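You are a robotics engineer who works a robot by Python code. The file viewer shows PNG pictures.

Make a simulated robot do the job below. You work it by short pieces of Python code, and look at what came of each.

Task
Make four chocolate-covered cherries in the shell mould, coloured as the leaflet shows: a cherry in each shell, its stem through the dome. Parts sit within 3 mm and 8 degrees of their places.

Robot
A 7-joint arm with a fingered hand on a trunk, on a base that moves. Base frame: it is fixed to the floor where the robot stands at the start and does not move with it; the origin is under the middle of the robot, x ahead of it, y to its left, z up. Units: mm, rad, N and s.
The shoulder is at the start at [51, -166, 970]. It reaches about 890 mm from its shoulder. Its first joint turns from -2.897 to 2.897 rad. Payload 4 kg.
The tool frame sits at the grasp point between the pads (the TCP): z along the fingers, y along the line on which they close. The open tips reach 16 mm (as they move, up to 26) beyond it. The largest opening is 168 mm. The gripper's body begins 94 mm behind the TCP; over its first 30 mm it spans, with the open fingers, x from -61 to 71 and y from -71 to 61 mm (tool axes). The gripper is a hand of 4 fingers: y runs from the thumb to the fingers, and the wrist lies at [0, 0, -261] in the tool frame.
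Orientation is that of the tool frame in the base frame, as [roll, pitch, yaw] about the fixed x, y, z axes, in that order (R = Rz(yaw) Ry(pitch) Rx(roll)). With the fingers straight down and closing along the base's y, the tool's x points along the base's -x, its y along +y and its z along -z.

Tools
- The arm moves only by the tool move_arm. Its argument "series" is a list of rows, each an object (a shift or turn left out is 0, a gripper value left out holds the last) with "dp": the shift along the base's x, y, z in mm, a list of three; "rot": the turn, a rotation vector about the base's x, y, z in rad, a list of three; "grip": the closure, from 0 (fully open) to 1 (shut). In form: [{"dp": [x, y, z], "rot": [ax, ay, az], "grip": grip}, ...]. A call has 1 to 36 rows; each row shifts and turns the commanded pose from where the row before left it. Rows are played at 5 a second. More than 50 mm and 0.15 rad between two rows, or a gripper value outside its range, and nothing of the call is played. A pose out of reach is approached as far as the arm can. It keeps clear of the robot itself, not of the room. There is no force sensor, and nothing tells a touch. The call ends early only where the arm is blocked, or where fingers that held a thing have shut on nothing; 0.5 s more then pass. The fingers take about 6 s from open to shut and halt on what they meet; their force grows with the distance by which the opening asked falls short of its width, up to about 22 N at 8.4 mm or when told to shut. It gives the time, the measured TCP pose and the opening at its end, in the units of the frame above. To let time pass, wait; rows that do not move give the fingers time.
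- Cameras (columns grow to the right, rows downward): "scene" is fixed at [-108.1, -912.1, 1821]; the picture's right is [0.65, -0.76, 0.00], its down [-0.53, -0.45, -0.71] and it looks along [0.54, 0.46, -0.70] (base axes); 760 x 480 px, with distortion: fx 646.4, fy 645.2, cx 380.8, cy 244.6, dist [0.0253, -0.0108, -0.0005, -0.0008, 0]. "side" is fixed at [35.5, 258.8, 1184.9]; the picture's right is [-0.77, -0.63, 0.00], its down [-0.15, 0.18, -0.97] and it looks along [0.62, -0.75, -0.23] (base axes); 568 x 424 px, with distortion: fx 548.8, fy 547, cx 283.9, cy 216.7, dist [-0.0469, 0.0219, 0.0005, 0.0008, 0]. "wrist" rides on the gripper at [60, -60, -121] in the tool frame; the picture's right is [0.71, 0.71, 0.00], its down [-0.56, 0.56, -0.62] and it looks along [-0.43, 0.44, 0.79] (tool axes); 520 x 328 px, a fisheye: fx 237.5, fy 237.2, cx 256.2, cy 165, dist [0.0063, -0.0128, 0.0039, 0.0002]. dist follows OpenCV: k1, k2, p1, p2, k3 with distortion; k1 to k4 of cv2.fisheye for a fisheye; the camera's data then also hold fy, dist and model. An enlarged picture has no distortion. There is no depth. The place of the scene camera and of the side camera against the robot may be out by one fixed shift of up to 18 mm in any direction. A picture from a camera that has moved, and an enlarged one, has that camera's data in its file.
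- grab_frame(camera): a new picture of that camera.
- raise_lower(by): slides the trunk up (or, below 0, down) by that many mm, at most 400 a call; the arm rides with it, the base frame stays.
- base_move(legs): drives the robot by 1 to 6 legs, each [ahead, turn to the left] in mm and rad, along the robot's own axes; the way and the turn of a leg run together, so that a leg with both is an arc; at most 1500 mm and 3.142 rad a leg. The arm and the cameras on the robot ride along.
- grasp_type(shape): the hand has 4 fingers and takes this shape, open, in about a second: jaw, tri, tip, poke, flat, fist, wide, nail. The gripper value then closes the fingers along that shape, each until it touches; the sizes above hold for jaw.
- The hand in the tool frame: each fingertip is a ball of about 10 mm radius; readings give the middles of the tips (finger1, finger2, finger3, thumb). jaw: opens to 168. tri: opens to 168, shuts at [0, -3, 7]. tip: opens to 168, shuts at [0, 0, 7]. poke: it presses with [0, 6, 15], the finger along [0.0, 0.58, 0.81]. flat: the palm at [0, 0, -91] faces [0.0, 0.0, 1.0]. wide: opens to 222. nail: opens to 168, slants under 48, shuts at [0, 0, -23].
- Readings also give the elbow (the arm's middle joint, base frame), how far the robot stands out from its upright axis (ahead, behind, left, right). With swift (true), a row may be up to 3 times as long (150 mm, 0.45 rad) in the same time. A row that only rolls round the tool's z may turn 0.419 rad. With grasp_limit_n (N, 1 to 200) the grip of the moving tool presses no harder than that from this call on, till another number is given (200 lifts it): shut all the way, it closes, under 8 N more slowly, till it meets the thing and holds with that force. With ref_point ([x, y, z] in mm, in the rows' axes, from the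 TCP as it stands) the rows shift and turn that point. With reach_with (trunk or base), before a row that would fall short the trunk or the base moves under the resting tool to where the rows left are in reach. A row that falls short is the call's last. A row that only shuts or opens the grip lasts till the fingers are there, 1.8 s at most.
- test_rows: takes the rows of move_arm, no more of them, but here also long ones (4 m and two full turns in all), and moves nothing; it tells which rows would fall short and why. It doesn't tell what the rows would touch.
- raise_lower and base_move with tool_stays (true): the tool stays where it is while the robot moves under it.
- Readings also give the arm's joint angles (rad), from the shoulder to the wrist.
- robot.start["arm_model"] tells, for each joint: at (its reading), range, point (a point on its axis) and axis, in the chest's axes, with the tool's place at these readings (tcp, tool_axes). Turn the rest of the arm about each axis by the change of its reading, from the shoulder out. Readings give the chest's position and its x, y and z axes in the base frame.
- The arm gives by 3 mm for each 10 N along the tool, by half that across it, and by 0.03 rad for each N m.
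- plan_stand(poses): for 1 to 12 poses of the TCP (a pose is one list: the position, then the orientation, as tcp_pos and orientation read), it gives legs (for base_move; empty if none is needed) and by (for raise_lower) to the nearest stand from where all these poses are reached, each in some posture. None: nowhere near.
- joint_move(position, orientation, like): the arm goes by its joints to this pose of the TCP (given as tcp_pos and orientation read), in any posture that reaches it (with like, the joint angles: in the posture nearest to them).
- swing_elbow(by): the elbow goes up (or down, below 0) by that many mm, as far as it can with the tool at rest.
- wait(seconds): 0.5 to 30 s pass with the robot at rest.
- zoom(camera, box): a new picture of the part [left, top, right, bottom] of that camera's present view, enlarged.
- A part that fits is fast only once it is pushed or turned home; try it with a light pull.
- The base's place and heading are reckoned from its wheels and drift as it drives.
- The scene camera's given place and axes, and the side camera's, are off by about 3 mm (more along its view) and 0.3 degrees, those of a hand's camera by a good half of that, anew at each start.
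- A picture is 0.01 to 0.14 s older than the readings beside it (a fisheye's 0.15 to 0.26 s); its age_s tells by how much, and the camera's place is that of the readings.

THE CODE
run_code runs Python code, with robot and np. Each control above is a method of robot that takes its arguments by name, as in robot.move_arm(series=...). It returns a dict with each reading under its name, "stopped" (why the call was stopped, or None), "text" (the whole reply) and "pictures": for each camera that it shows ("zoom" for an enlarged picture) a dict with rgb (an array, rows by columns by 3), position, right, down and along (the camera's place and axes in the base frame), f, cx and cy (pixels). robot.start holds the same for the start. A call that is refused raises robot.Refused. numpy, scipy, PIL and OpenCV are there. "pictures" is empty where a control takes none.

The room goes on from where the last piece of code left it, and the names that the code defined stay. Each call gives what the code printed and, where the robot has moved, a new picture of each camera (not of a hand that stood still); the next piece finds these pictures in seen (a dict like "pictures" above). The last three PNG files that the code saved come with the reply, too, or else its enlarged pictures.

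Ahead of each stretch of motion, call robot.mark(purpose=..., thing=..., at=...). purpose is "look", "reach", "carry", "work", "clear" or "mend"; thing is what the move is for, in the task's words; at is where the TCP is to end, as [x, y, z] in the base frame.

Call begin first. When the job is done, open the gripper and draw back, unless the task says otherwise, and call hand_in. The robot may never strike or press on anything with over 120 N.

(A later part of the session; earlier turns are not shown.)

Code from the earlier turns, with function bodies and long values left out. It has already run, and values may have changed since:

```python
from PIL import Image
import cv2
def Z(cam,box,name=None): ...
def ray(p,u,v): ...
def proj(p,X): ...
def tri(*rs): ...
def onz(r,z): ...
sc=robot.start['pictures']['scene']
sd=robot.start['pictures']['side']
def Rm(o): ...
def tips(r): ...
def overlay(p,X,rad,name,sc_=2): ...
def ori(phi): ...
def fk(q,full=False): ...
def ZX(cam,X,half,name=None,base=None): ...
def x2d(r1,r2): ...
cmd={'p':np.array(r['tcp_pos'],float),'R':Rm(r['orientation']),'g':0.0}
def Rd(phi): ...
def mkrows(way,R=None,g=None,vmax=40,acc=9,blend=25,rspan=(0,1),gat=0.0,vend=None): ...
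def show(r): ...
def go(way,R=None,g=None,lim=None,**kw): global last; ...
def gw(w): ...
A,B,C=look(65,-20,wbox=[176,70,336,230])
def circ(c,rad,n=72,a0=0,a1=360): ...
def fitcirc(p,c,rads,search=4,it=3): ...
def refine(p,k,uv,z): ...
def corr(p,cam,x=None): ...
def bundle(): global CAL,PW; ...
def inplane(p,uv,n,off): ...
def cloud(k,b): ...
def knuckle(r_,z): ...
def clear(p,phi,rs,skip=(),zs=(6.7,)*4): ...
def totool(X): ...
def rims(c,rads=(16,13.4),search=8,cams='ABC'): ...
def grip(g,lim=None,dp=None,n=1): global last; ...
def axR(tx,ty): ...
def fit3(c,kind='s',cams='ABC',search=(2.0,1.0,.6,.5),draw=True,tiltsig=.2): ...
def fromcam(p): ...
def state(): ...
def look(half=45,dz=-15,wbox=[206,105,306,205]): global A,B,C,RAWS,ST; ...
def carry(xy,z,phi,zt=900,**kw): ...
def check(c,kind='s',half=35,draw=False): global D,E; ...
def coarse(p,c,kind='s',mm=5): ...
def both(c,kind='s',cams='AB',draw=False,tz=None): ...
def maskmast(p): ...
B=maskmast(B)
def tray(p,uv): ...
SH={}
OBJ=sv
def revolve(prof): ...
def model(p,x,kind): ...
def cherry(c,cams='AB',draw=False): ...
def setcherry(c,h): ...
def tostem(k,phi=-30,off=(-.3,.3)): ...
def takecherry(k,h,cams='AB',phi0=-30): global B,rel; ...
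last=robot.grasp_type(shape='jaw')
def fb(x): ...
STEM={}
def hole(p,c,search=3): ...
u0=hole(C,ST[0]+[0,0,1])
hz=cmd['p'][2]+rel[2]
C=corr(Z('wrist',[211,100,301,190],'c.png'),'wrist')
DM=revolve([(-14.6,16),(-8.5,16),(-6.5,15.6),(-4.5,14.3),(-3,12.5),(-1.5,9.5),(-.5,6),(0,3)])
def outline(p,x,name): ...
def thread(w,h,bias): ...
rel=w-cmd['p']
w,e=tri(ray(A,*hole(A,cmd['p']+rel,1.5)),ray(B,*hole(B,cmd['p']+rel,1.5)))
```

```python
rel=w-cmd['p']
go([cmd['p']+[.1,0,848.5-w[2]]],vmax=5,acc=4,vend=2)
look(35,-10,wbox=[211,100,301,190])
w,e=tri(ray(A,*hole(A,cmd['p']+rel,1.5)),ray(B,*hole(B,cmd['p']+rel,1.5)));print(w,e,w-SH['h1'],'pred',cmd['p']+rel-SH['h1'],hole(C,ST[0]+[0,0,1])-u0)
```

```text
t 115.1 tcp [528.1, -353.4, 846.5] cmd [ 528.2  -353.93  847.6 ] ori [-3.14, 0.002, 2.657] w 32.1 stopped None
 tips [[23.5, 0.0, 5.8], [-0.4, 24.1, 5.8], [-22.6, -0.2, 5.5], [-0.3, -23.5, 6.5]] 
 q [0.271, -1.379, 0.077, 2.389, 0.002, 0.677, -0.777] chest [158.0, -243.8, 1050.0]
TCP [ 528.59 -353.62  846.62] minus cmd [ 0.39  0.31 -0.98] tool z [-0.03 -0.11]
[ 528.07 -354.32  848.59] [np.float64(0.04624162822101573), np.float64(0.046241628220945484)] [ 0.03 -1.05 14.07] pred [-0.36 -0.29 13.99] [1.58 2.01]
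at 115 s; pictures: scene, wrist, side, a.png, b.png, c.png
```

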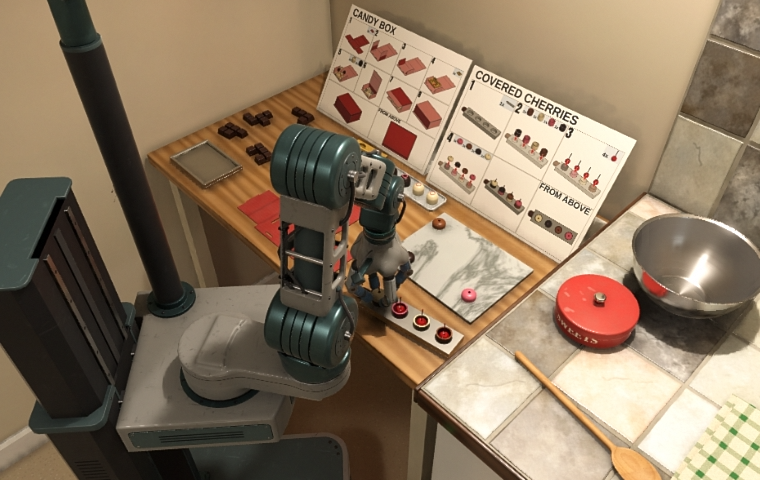

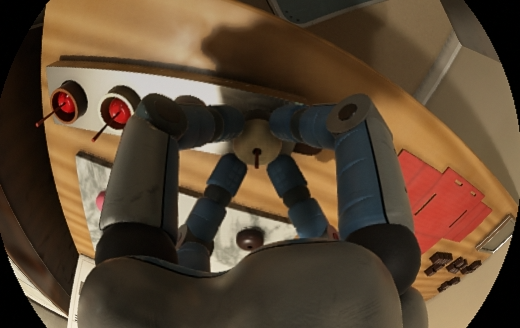

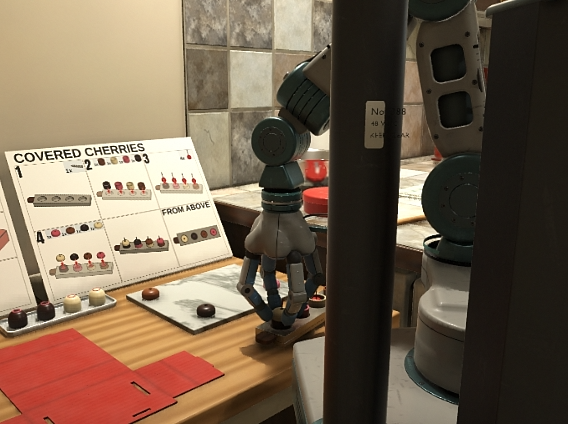

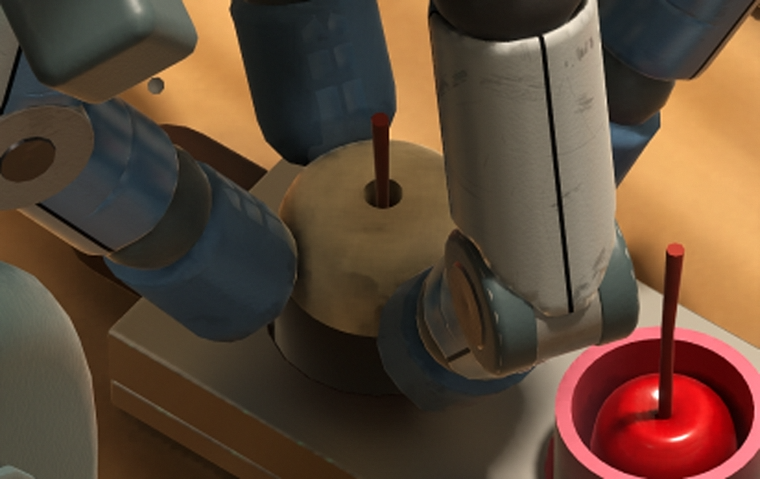

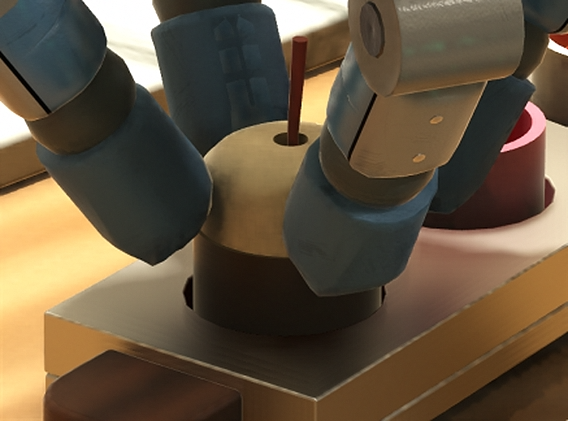

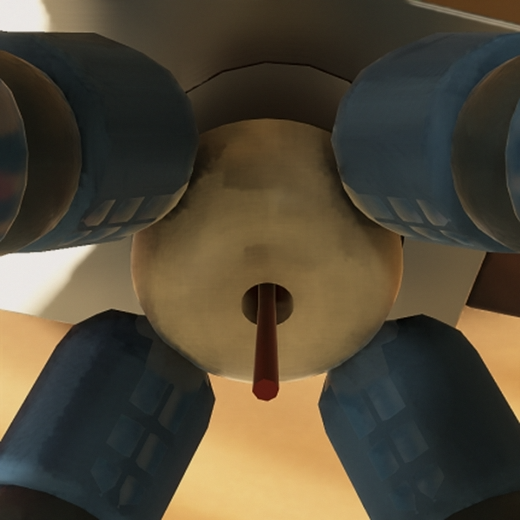

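```python
def sidepic(h,half=28): return corr(ZX('side',SH[h]+[14,-1,2],half,None,sd),'side')
s0=sidepic('h1')
robot.mark(purpose='work',thing='white dome',at=(cmd['p']+[0,0,-1.5]).tolist())
go([cmd['p']+[0,0,-1.5]]);s1=sidepic('h1')
look(35,-10,wbox=[211,100,301,190]);w,e=tri(ray(A,*hole(A,cmd['p']+rel,2)),ray(B,*hole(B,cmd['p']+rel,2)));print(w-SH['h1'],hole(C,ST[0]+[0,0,1])-u0)
go([cmd['p']+[0,0,2.8]]);s2=sidepic('h1')
look(35,-10,wbox=[211,100,301,190]);w,e=tri(ray(A,*hole(A,cmd['p']+rel,2)),ray(B,*hole(B,cmd['p']+rel,2)));print(w-SH['h1'],hole(C,ST[0]+[0,0,1])-u0)
Image.fromarray(np.hstack([(255*(s['rgb']/255.)**.65).astype(np.uint8) for s in (s0,s1,s2)])).save('b.png')
```

```text
t 115.8 tcp [528.2, -352.4, 845.9] cmd [ 528.2  -353.93  846.1 ] ori [-3.14, 0.002, 2.657] w 32.1 stopped None
 tips [[23.5, 0.0, 5.8], [-0.4, 24.1, 5.8], [-22.6, -0.2, 5.5], [-0.3, -23.5, 6.5]] 
 q [0.271, -1.379, 0.079, 2.391, 0.002, 0.674, -0.777] chest [157.9, -243.8, 1050.0]
TCP [ 528.56 -354.6   847.07] minus cmd [ 0.36 -0.67  0.97] tool z [-0.13 -0.12]
[ 0.06 -0.96 14.  ] [1.12 4.86]
t 116.3 tcp [529.3, -353.2, 847.1] cmd [ 528.2  -353.93  848.9 ] ori [-3.14, 0.002, 2.657] w 32.3 stopped None
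 tips [[23.5, 0.0, 5.8], [-0.6, 23.1, 6.3], [-22.6, -0.2, 5.5], [-0.3, -23.5, 6.5]] 
 q [0.271, -1.379, 0.073, 2.389, 0.002, 0.681, -0.777] chest [157.9, -243.8, 1049.9]
TCP [ 528.79 -354.65  849.4 ] minus cmd [ 0.59 -0.72  0.5 ] tool z [-0.11 -0.09]
[ 0.08 -0.92 15.16] [0.76 2.16]
at 116 s; pictures: scene, wrist, side, a.png, c.png, b.png
```

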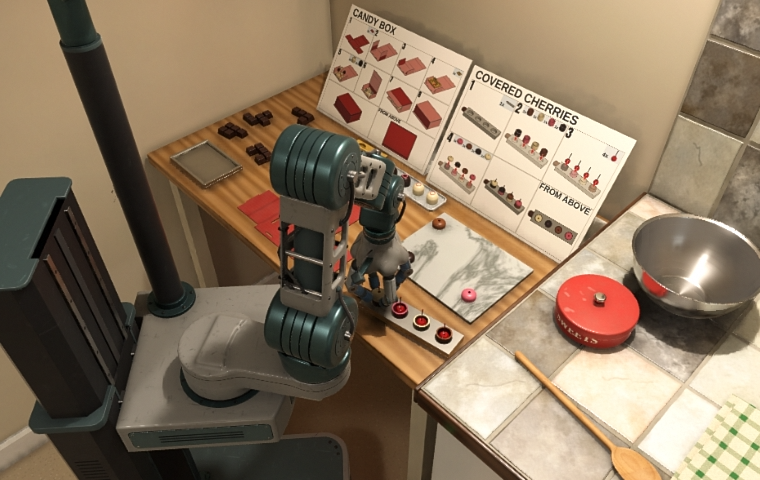

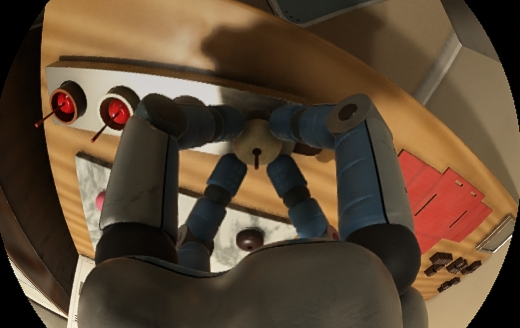

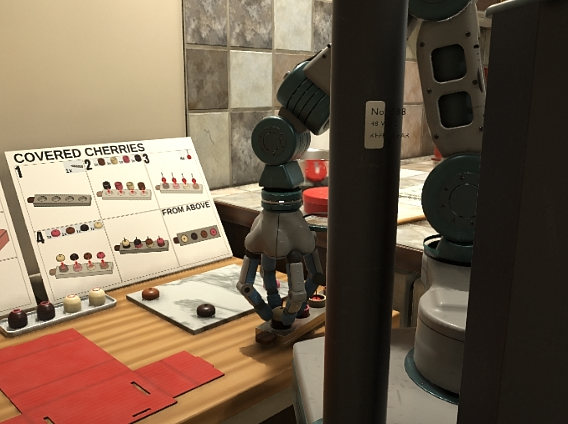

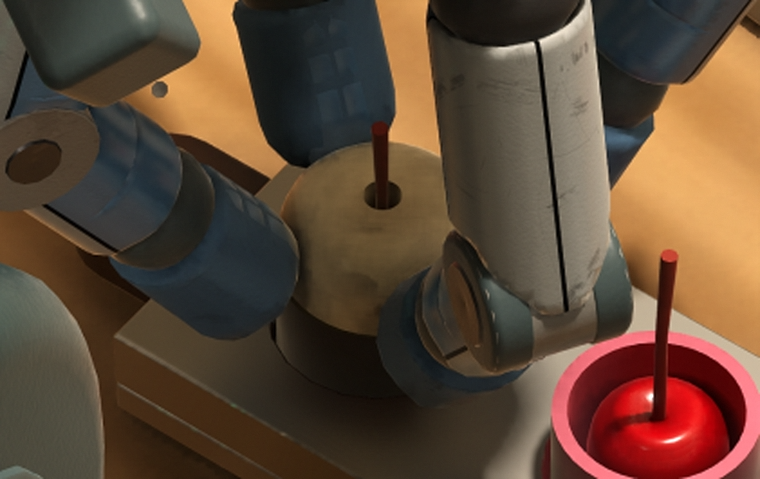

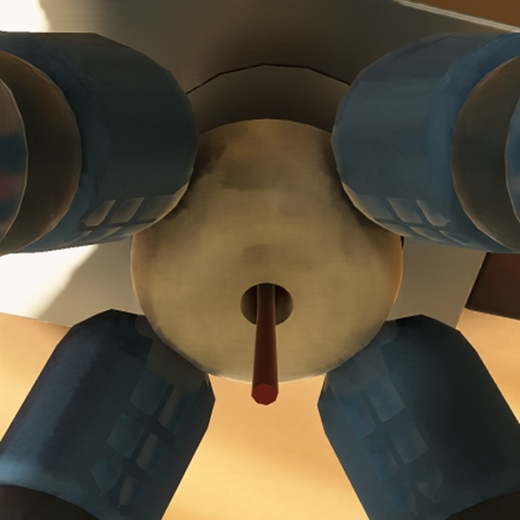

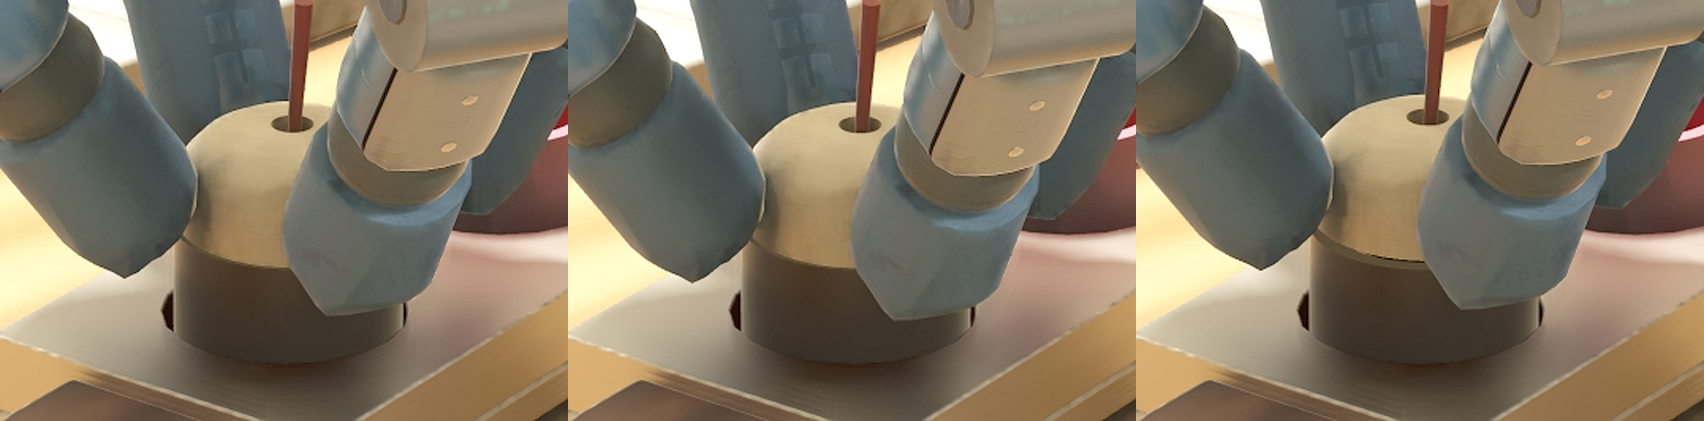

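```python
go([cmd['p']+[0,0,-2.2]])
robot.mark(purpose='clear',thing='white dome',at=cmd['p'].tolist())
grip(gw(42))
robot.mark(purpose='reach',thing='dark dome',at=[*PW['d_dark'][:2],828.8])
carry(PW['d_dark'][:2]+[.3,.4],829.0,-28,zt=906,blend=[18,30],vend=4)
look(35,-10,wbox=[211,100,301,190]);print([onz(tray(C,hole(C,ST[0]+[0,0,1])),z) for z in (-2,-1,0)])
D=corr(ZX('scene',[545,-385,840],45,'a.png',sc),'scene');E=corr(ZX('side',[545,-385,842],36,None,sd),'side')
Image.fromarray(np.hstack([B['rgb'],E['rgb']])).save('b.png')
```

```text
t 117.0 tcp [526.7, -352.2, 845.5] cmd [ 528.2  -353.93  846.7 ] ori [-3.14, 0.002, 2.657] w 32.3 stopped None
 tips [[23.5, 0.0, 5.8], [-0.6, 23.1, 6.3], [-22.6, -0.2, 5.5], [-0.3, -23.5, 6.5]] 
 q [0.271, -1.379, 0.079, 2.393, 0.002, 0.674, -0.778] chest [157.9, -243.8, 1050.0]
t 118.0 tcp [528.5, -353.9, 844.6] cmd [ 528.2  -353.93  846.7 ] ori [-3.14, 0.002, 2.657] w 42.4 stopped None
 tips [[30.5, 0.1, 6.1], [0.2, 29.8, 6.1], [-29.6, 0.4, 5.7], [0.5, -29.0, 5.0]] 
 q [0.271, -1.379, 0.08, 2.393, 0.002, 0.67, -0.778] chest [158.0, -243.8, 1049.9]
t 121.1 tcp [663.5, -319.5, 827.4] cmd [ 663.13 -319.95  829.  ] ori [-3.14, 0.0, 2.657] w 41.3 stopped None
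 tips [[29.9, 0.1, 6.5], [0.0, 30.0, 6.7], [-29.6, 0.4, 5.7], [0.9, -30.0, 6.9]] 
 q [0.112, -1.18, 0.469, 1.895, 0.0, 0.778, -0.819] chest [156.8, -242.9, 1051.6]
TCP [ 662.92 -319.57  829.22] minus cmd [-0.21  0.39  0.22] tool z [-0.05 -0.02]
[array([ 2.29, -1.54, -2.  ]), array([ 1.8 , -1.05, -1.  ]), array([ 1.32, -0.56,  0.  ])]
at 121 s; pictures: scene, wrist, side, c.png, a.png, b.png
```

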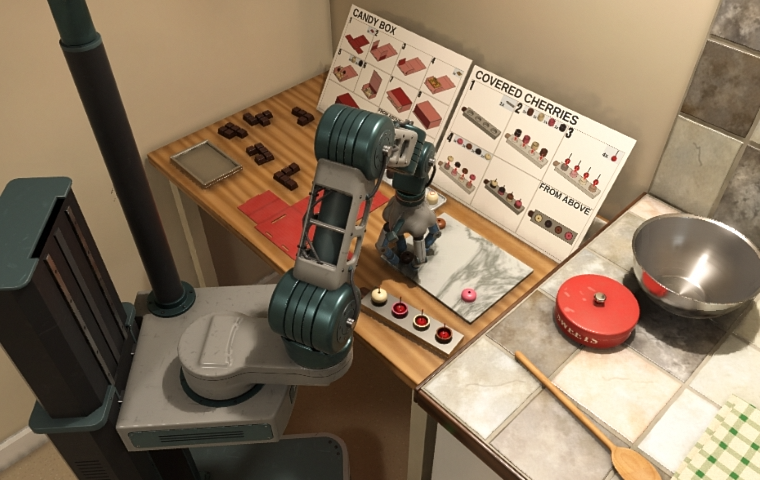

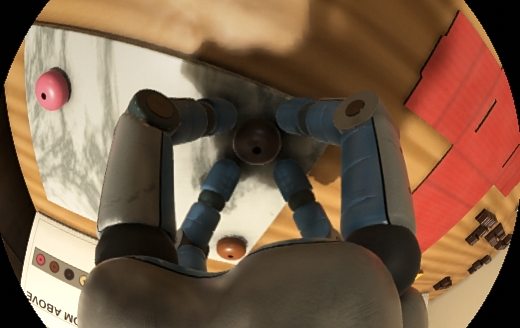

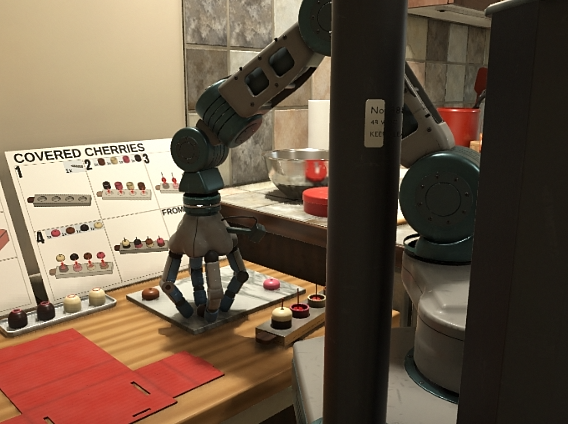

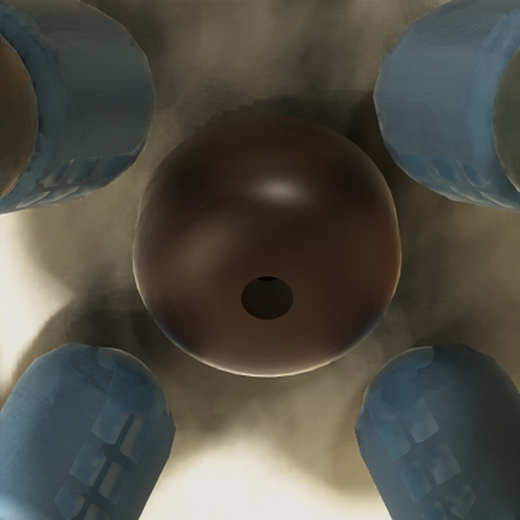

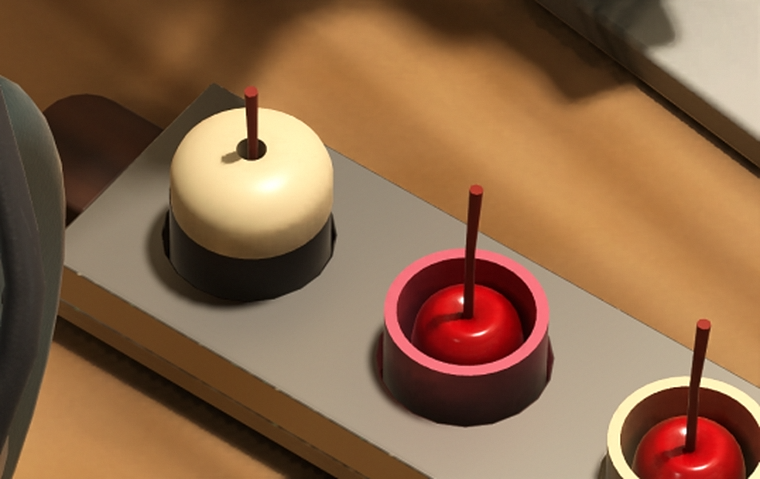

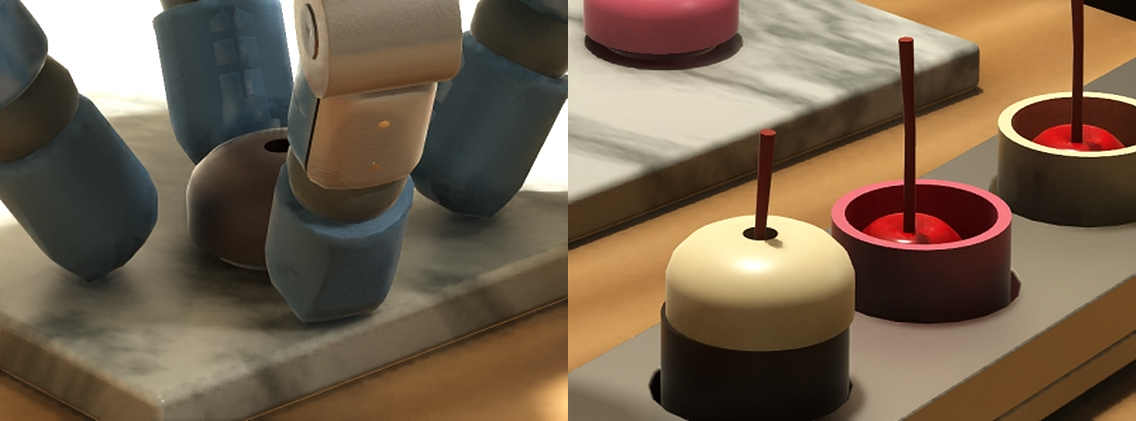

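```python
STEM['h2'],e=tri(ray(D,475.3,188.7),ray(E,337.5,38.5));print('top',STEM['h2']-SH['h2'],e,'base',tri(ray(D,468.5,316),ray(E,341,230.5))[0]-SH['h2'])
def takedome(k,h,name,dp=None,phi=-28):
    global rel,u0,w,B
    grip(gw(27),2,dp=dp,n=3)
    look(35,-10,wbox=[211,100,301,190])
    u0=hole(C,ST[0]+[0,0,1]);w0=onz(ray(A,*hole(A,PW[k])),829.9);rel=w0-cmd['p'];print(u0,w0,rel)
    assert last['width']>27.5 and np.linalg.norm(u0-[266,303])<18
    robot.mark(purpose='carry',thing=name,at=[*SH[h][:2],847])
    e=np.r_[STEM[h][:2],888]-rel
    carry(e[:2],e[2],phi,zt=900,vmax=28,acc=5,vend=5,blend=[30,10])
    look(35,-15,wbox=[211,100,301,190]);print('creep px',hole(C,ST[0]+[0,0,1])-u0)
    ra=ray(A,*hole(A,cmd['p']+rel));w=onz(ra,cmd['p'][2]+rel[2]-.5);print('scene only',w-STEM[h])
    if h!='h4':
        w,e=tri(ra,ray(B,*hole(B,w,2)));print('both',w-STEM[h],e,'rel',w-cmd['p'])
    outline(A,np.r_[w,0,0],'a.png');outline(B,np.r_[w,0,0],'b.png')
takedome('d_dark','h2','dark dome',dp=np.array([-1.,0,-.2]))
```

```text
top [ 2.97  0.87 32.07] [np.float64(0.08485908655642689), np.float64(0.08485908655629054)] base [ 1.84  0.64 -3.45]
t 122.3 tcp [662.5, -319.8, 827.9] cmd [ 662.13 -319.95  828.8 ] ori [-3.14, 0.002, 2.657] w 30.4 stopped None
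 tips [[22.9, 0.3, 6.3], [0.1, 23.8, 6.2], [-24.0, 0.0, 6.1], [0.3, -22.2, 5.3]] 
 q [0.113, -1.183, 0.466, 1.902, 0.002, 0.775, -0.817] chest [157.0, -243.0, 1051.5]
TCP [ 663.75 -318.72  829.13] minus cmd [1.62 1.24 0.33] tool z [-0.17 -0.05]
[259.78 311.79] [ 662.91 -320.23  829.9 ] [ 0.78 -0.28  1.1 ]
t 125.5 tcp [533.8, -402.6, 885.4] cmd [ 534.19 -403.22  886.9 ] ori [-3.14, 0.002, 2.657] w 29.9 stopped None
 tips [[22.9, 0.3, 6.3], [0.1, 23.8, 6.2], [-24.0, 0.0, 6.1], [0.3, -22.2, 5.3]] 
 q [0.382, -1.321, 0.01, 2.299, 0.002, 0.834, -0.946] chest [157.0, -243.0, 1051.5]
TCP [ 533.31 -402.95  886.19] minus cmd [-0.88  0.27 -0.71] tool z [-0.1  -0.15]
creep px [-0.29 23.71]
scene only [-0.36 -0.23 20.87]
both [-0.72 -0.48 21.23] [np.float64(0.08928214539587567), np.float64(0.08928214539591653)] rel [ 0.06 -0.76  0.96]
at 126 s; pictures: scene, wrist, side, c.png, a.png, b.png
```

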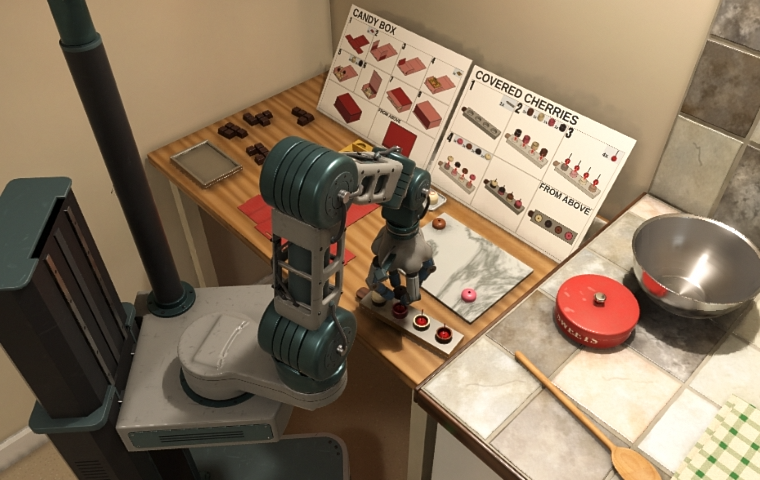

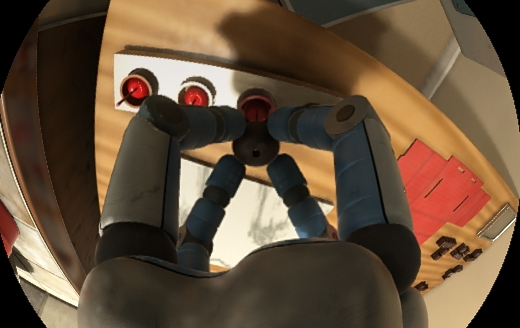

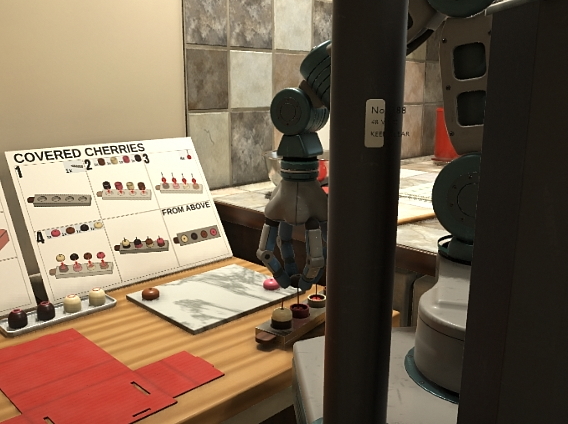

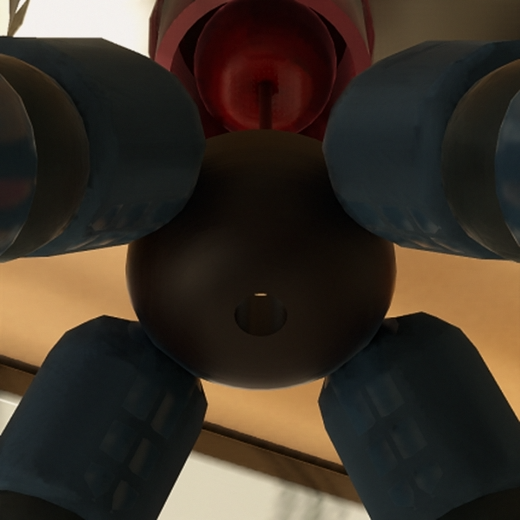

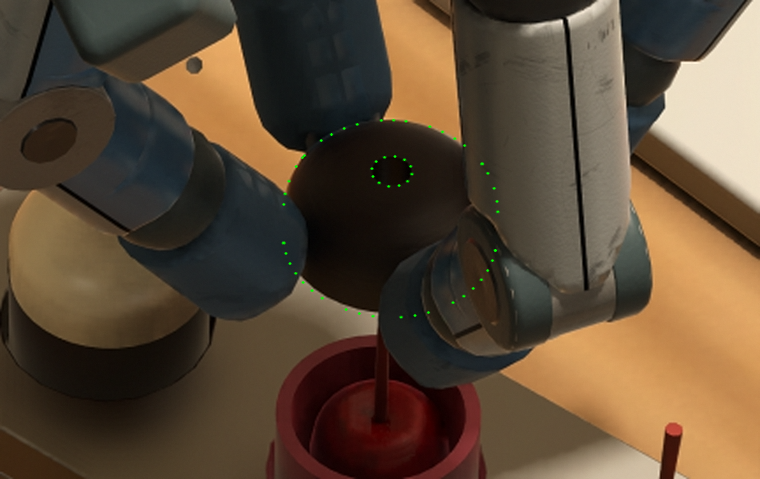

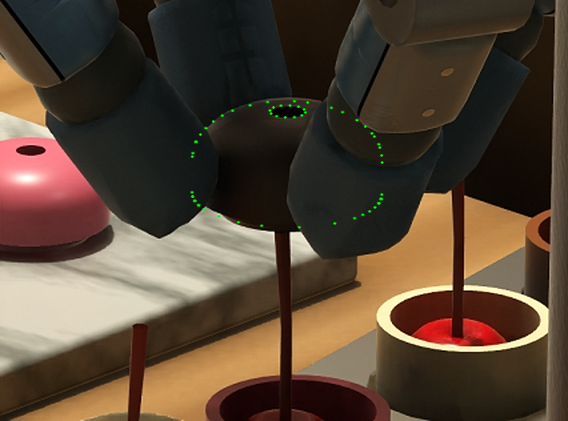

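```python
rel=w-cmd['p']
thread(w,'h2',[-.5,-.25])
w,e=tri(ray(A,*hole(A,cmd['p']+rel,1.5)),ray(B,*hole(B,cmd['p']+rel,1.5)));print(w,e,w-SH['h2'],'pred',cmd['p']+rel-SH['h2'])
def bright():
    for n in 'ABC': Image.fromarray((255*(globals()[n]['rgb']/255.)**.6).astype(np.uint8)).save(n.lower()+'.png')
bright()
```

```text
t 127.1 tcp [534.2, -402.2, 859.3] cmd [ 534.41 -402.99  862.04] ori [-3.14, 0.002, 2.657] w 29.9 stopped None
 tips [[22.9, 0.3, 6.3], [0.1, 23.8, 6.2], [-24.0, 0.0, 6.1], [0.3, -22.2, 5.3]] 
 q [0.374, -1.316, 0.077, 2.328, 0.002, 0.738, -0.946] chest [156.9, -243.1, 1051.5]
TCP [ 534.34 -402.66  860.69] minus cmd [-0.08  0.32 -1.35] tool z [-0.07 -0.05]
[ 535.87 -403.03  862.34] [np.float64(0.07380180040697681), np.float64(0.07380180040662611)] [ 3.86  1.34 27.79] pred [ 2.47  0.62 28.45]
at 127 s; pictures: scene, wrist, side, a.png, b.png, c.png
```

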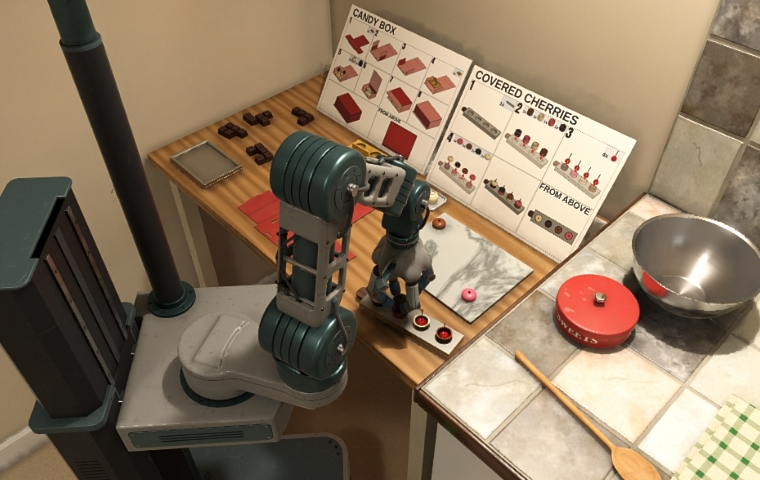

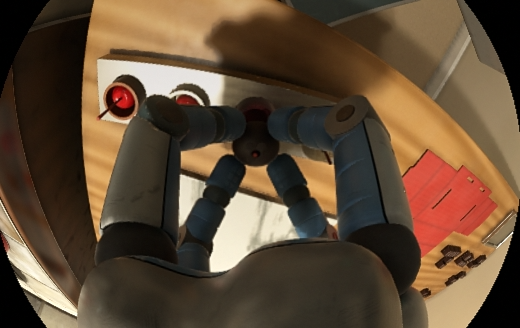

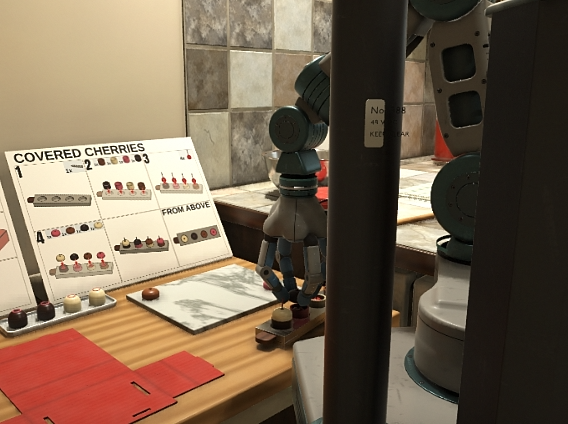

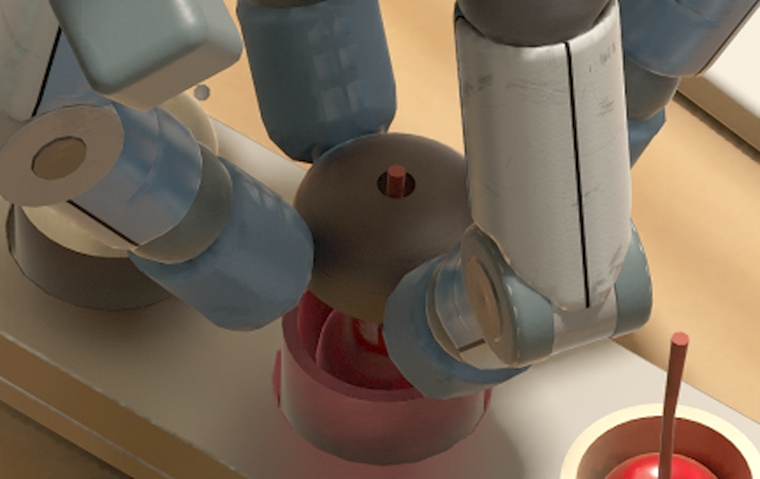

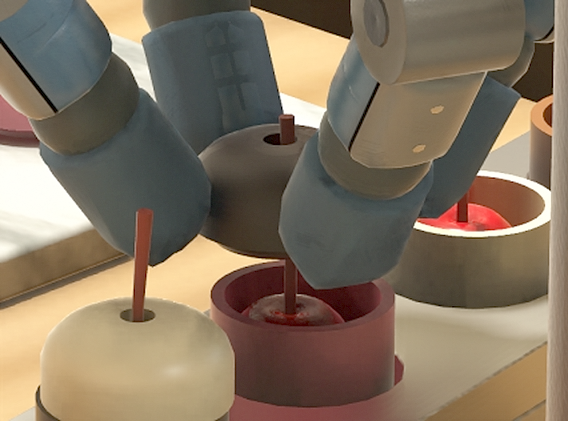

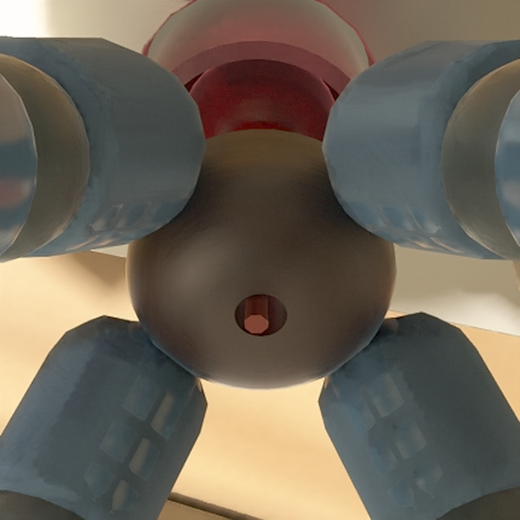

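```python
def wherehole(h):
    global w,rel
    look(35,-10,wbox=[211,100,301,190]);pr=cmd['p']+rel;ra=ray(A,*hole(A,pr,1.8))
    if h=='h4': w=onz(ra,pr[2]);e=None
    else: w,e=tri(ra,ray(B,*hole(B,onz(ra,pr[2]),1.2)))
    print('hole',w-SH[h],'pred',pr-SH[h],e);assert np.linalg.norm(w-pr)<2.5
    rel=w-cmd['p']
def seat(h,aim):
    global rel
    rel=w-cmd['p']
    go([np.r_[SH[h][:2]+aim,853.3]-rel],vmax=5,acc=4,vend=3);wherehole(h)
    d=np.r_[SH[h][:2]+aim-w[:2],0]*.8
    go([cmd['p']+d+[0,0,-1.2],cmd['p']+d+[0,0,847.7-w[2]]],vmax=2.5,acc=2,vend=2,blend=.5)
    look(35,-10,wbox=[211,100,301,190]);bright()
seat('h2',np.array([.3,.1]))
```

```text
t 128.0 tcp [530.5, -402.7, 851.7] cmd [ 530.85 -404.23  853.  ] ori [-3.14, 0.0, 2.657] w 29.9 stopped None
 tips [[22.9, 0.3, 6.3], [0.1, 23.8, 6.2], [-24.0, 0.0, 6.1], [0.3, -22.2, 5.3]] 
 q [0.38, -1.318, 0.093, 2.349, 0.002, 0.702, -0.948] chest [156.8, -243.1, 1051.5]
TCP [ 530.35 -404.87  851.91] minus cmd [-0.49 -0.64 -1.09] tool z [-0.12 -0.05]
hole [-0.2  -0.22 19.01] pred [ 0.3   0.1  18.75] [np.float64(0.09213207302527625), np.float64(0.09213207302514355)]
t 129.2 tcp [530.5, -403.6, 845.9] cmd [ 531.25 -403.97  847.13] ori [-3.14, 0.002, 2.657] w 29.9 stopped None
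 tips [[22.9, 0.3, 6.3], [0.1, 23.8, 6.2], [-24.0, 0.0, 6.1], [0.3, -22.2, 5.3]] 
 q [0.379, -1.316, 0.108, 2.353, 0.002, 0.681, -0.948] chest [156.9, -243.0, 1051.5]
TCP [ 531.22 -404.41  846.92] minus cmd [-0.03 -0.44 -0.21] tool z [-0.1 -0.1]
at 129 s; pictures: scene, wrist, side, a.png, b.png, c.png
```

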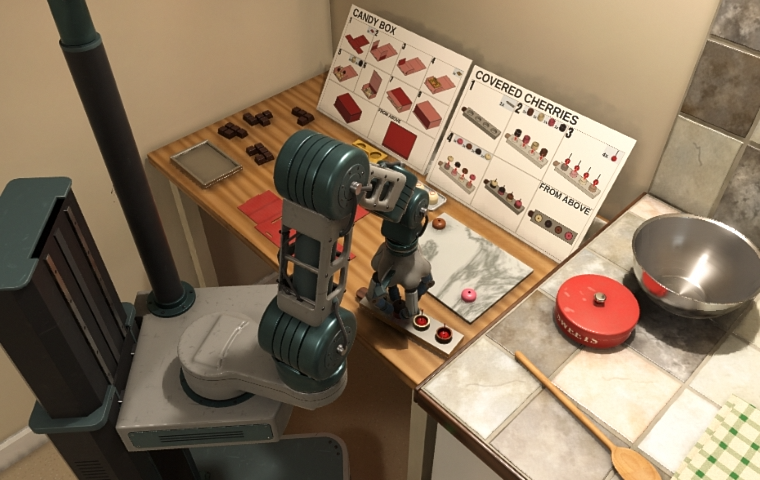

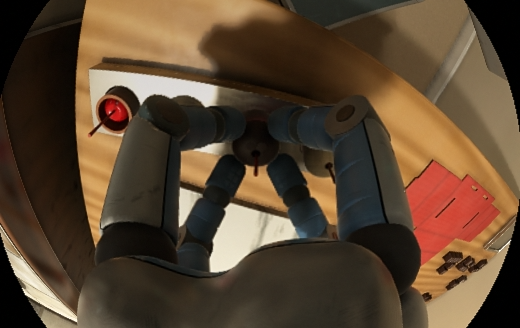

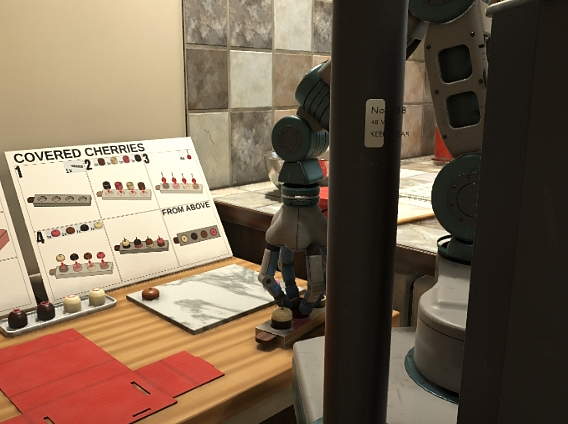

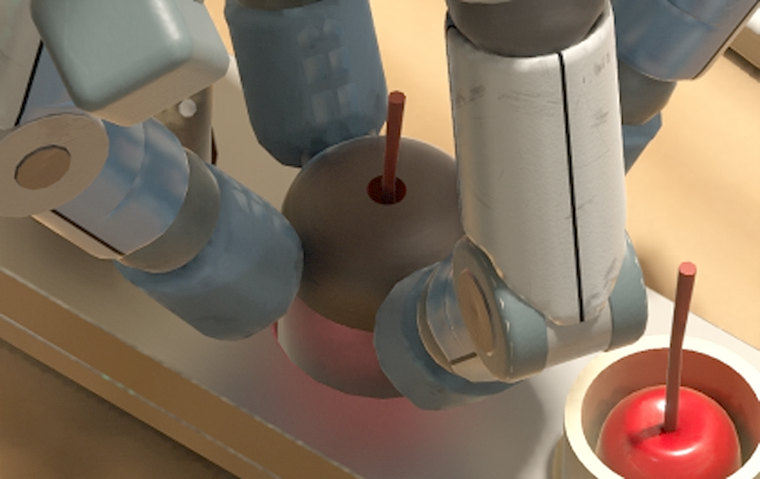

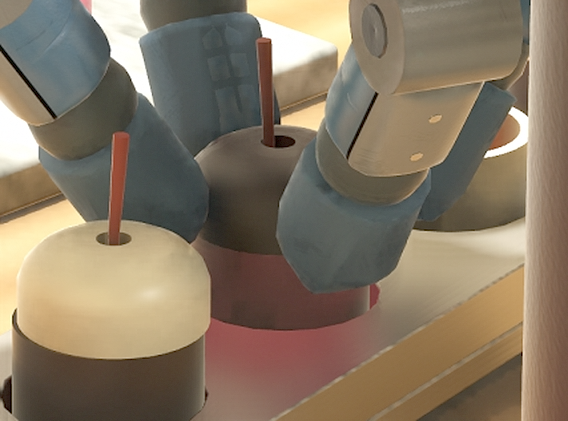

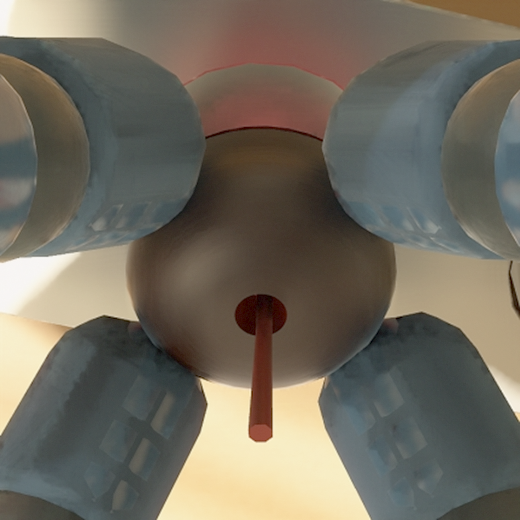

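```python
OBJ['d_white']=np.r_[SH['h1'][:2]+[0,-1],831.5];print(clear(cmd['p'],-28,[29.5]*4,['s_pink','c1']))
robot.mark(purpose='clear',thing='dark dome',at=cmd['p'].tolist())
grip(gw(40))
robot.mark(purpose='reach',thing='milk dome',at=[*PW['d_milk'][:2],828.8])
carry(PW['d_milk'][:2]+[-.2,.4],828.9,-28,zt=906,blend=[18,30],vend=4)
look(35,-10,wbox=[211,100,301,190]);print([onz(tray(C,hole(C,ST[0]+[0,0,1])),z) for z in (-2,-1,0)])
D=corr(ZX('scene',[549,-455,842],55,'a.png',sc),'scene');E=corr(ZX('side',[547,-420,845],36,None,sd),'side')
Image.fromarray(np.hstack([E['rgb'],B['rgb']])).save('b.png')
```

```text
(1.6, 'd_white')
t 130.6 tcp [530.4, -403.6, 845.6] cmd [ 531.25 -403.97  847.13] ori [-3.14, 0.002, 2.657] w 40.3 stopped None
 tips [[28.6, 0.6, 6.1], [-0.6, 28.7, 7.1], [-29.0, -0.2, 6.2], [0.1, -28.9, 6.4]] 
 q [0.379, -1.316, 0.11, 2.354, 0.002, 0.679, -0.948] chest [156.9, -243.0, 1051.5]
t 134.7 tcp [793.6, -306.3, 827.1] cmd [ 793.68 -307.14  828.9 ] ori [-3.14, 0.002, 2.657] w 40.9 stopped None
 tips [[28.6, 0.6, 6.1], [-0.6, 28.7, 7.1], [-29.6, 0.0, 6.5], [0.1, -28.9, 6.4]] 
 q [-0.133, -0.846, 0.785, 1.346, 0.003, 1.012, -0.908] chest [157.9, -244.1, 1049.9]
TCP [ 792.33 -305.64  827.85] minus cmd [-1.35  1.5  -1.05] tool z [-0.25 -0.01]
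[array([ 0.45, -0.28, -2.  ]), array([-0.05,  0.22, -1.  ]), array([-0.55,  0.73,  0.  ])]
at 135 s; pictures: scene, wrist, side, c.png, a.png, b.png
```

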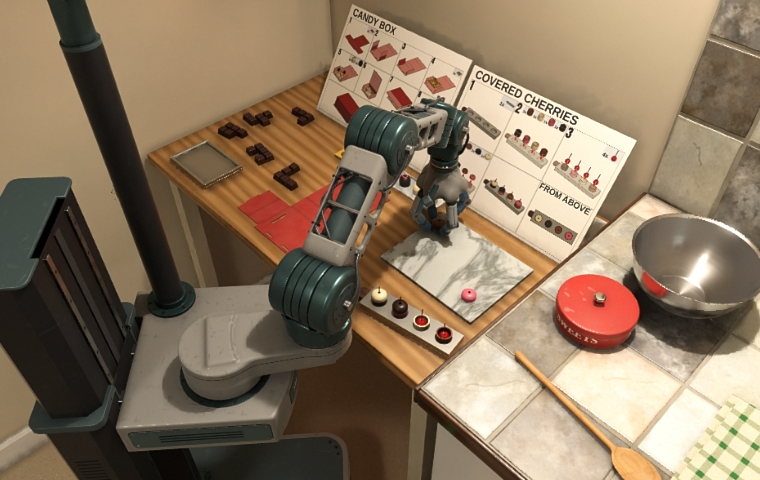

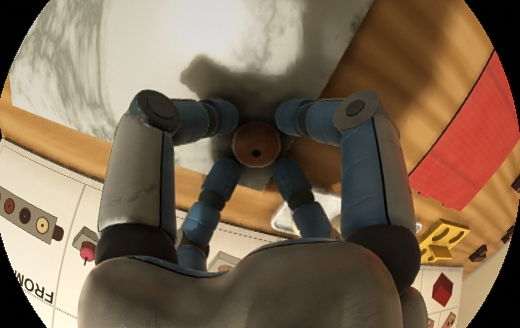

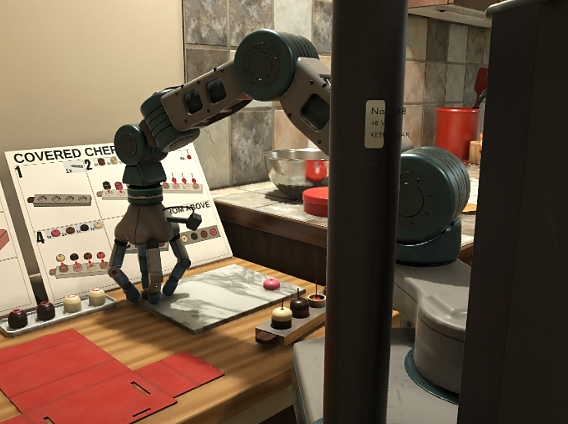

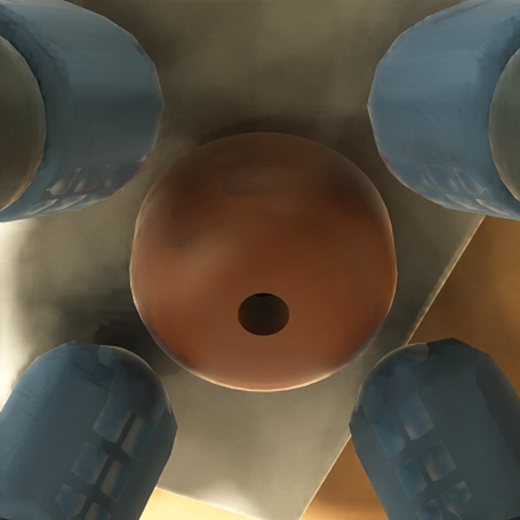

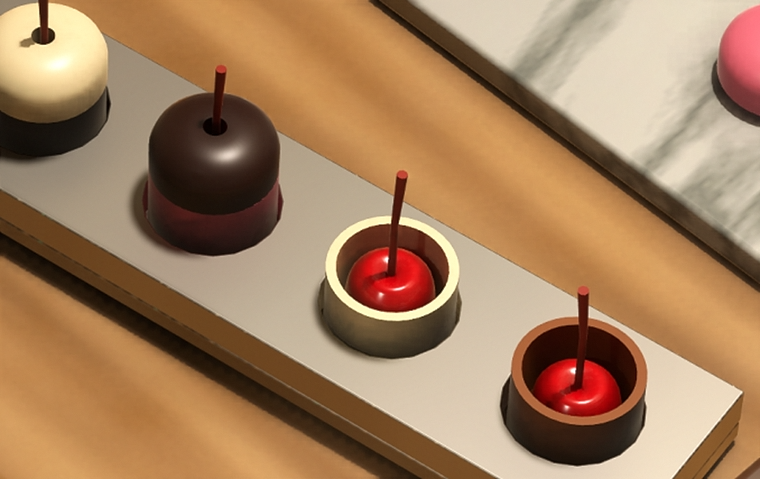

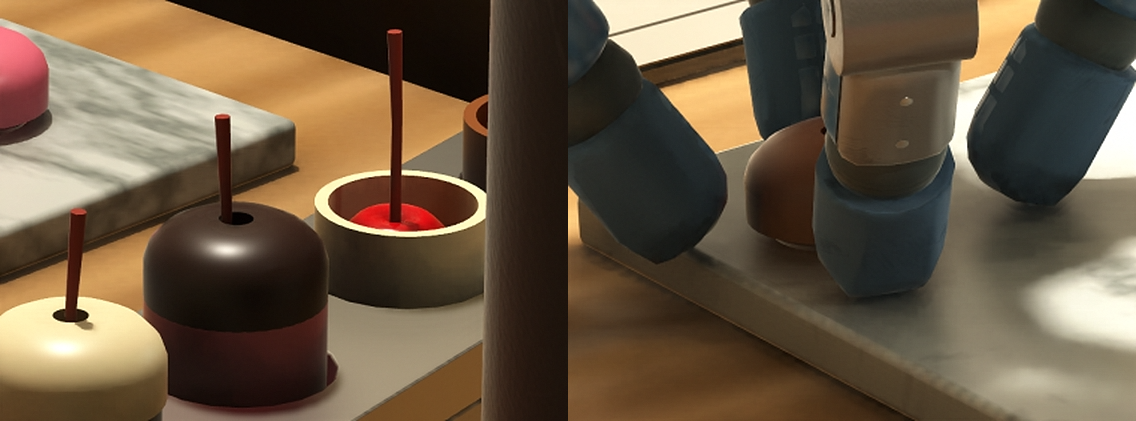

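```python
STEM['h3'],e=tri(ray(D,401.5,174),ray(E,394.5,31));print('top',STEM['h3']-SH['h3'],e)
print('h4 top',onz(ray(D,583.2,290),866.6)-SH['h4'],'base',onz(ray(D,578,386),831.1)-SH['h4'])
takedome('d_milk','h3','milk dome',phi=-31)
```

```text
top [ 2.02  0.74 32.02] [np.float64(0.07719864609909026), np.float64(0.07719864609904145)]
h4 top [-2.41 -0.25 32.1 ] base [-1.56 -1.11 -3.4 ]
t 135.8 tcp [793.2, -305.4, 827.4] cmd [ 793.68 -307.14  828.9 ] ori [3.141, 0.001, 2.658] w 35.8 stopped None
 tips [[23.6, -0.7, 5.9], [0.3, 27.4, 6.4], [-25.6, -0.4, 5.6], [-0.1, -25.5, 6.9]] 
 q [-0.133, -0.846, 0.785, 1.347, 0.0, 1.009, -0.908] chest [158.3, -243.9, 1049.8]
TCP [ 793.71 -305.15  828.53] minus cmd [ 0.03  1.99 -0.37] tool z [-0.06  0.04]
[267.78 318.33] [ 793.56 -306.04  829.9 ] [-0.12  1.1   1.  ]
t 140.6 tcp [535.6, -458.3, 885.7] cmd [ 536.63 -457.24  887.  ] ori [3.141, -0.004, 2.597] w 35.2 stopped None
 tips [[23.6, -0.7, 5.9], [0.7, 23.7, 5.3], [-25.6, -0.4, 5.6], [-0.1, -25.5, 6.9]] 
 q [0.435, -1.185, 0.044, 2.258, -0.002, 0.843, -1.077] chest [158.3, -244.1, 1049.8]
TCP [ 536.79 -458.17  885.15] minus cmd [ 0.16 -0.94 -1.85] tool z [-0.26  0.05]
creep px [-6.84 -9.23]
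scene only [-0.17 -2.25 20.88]
both [-0.38 -2.36 20.96] [np.float64(0.12174024881026456), np.float64(0.12174024881030807)] rel [-0.5  -1.26  0.59]
at 141 s; pictures: scene, wrist, side, c.png, a.png, b.png
```

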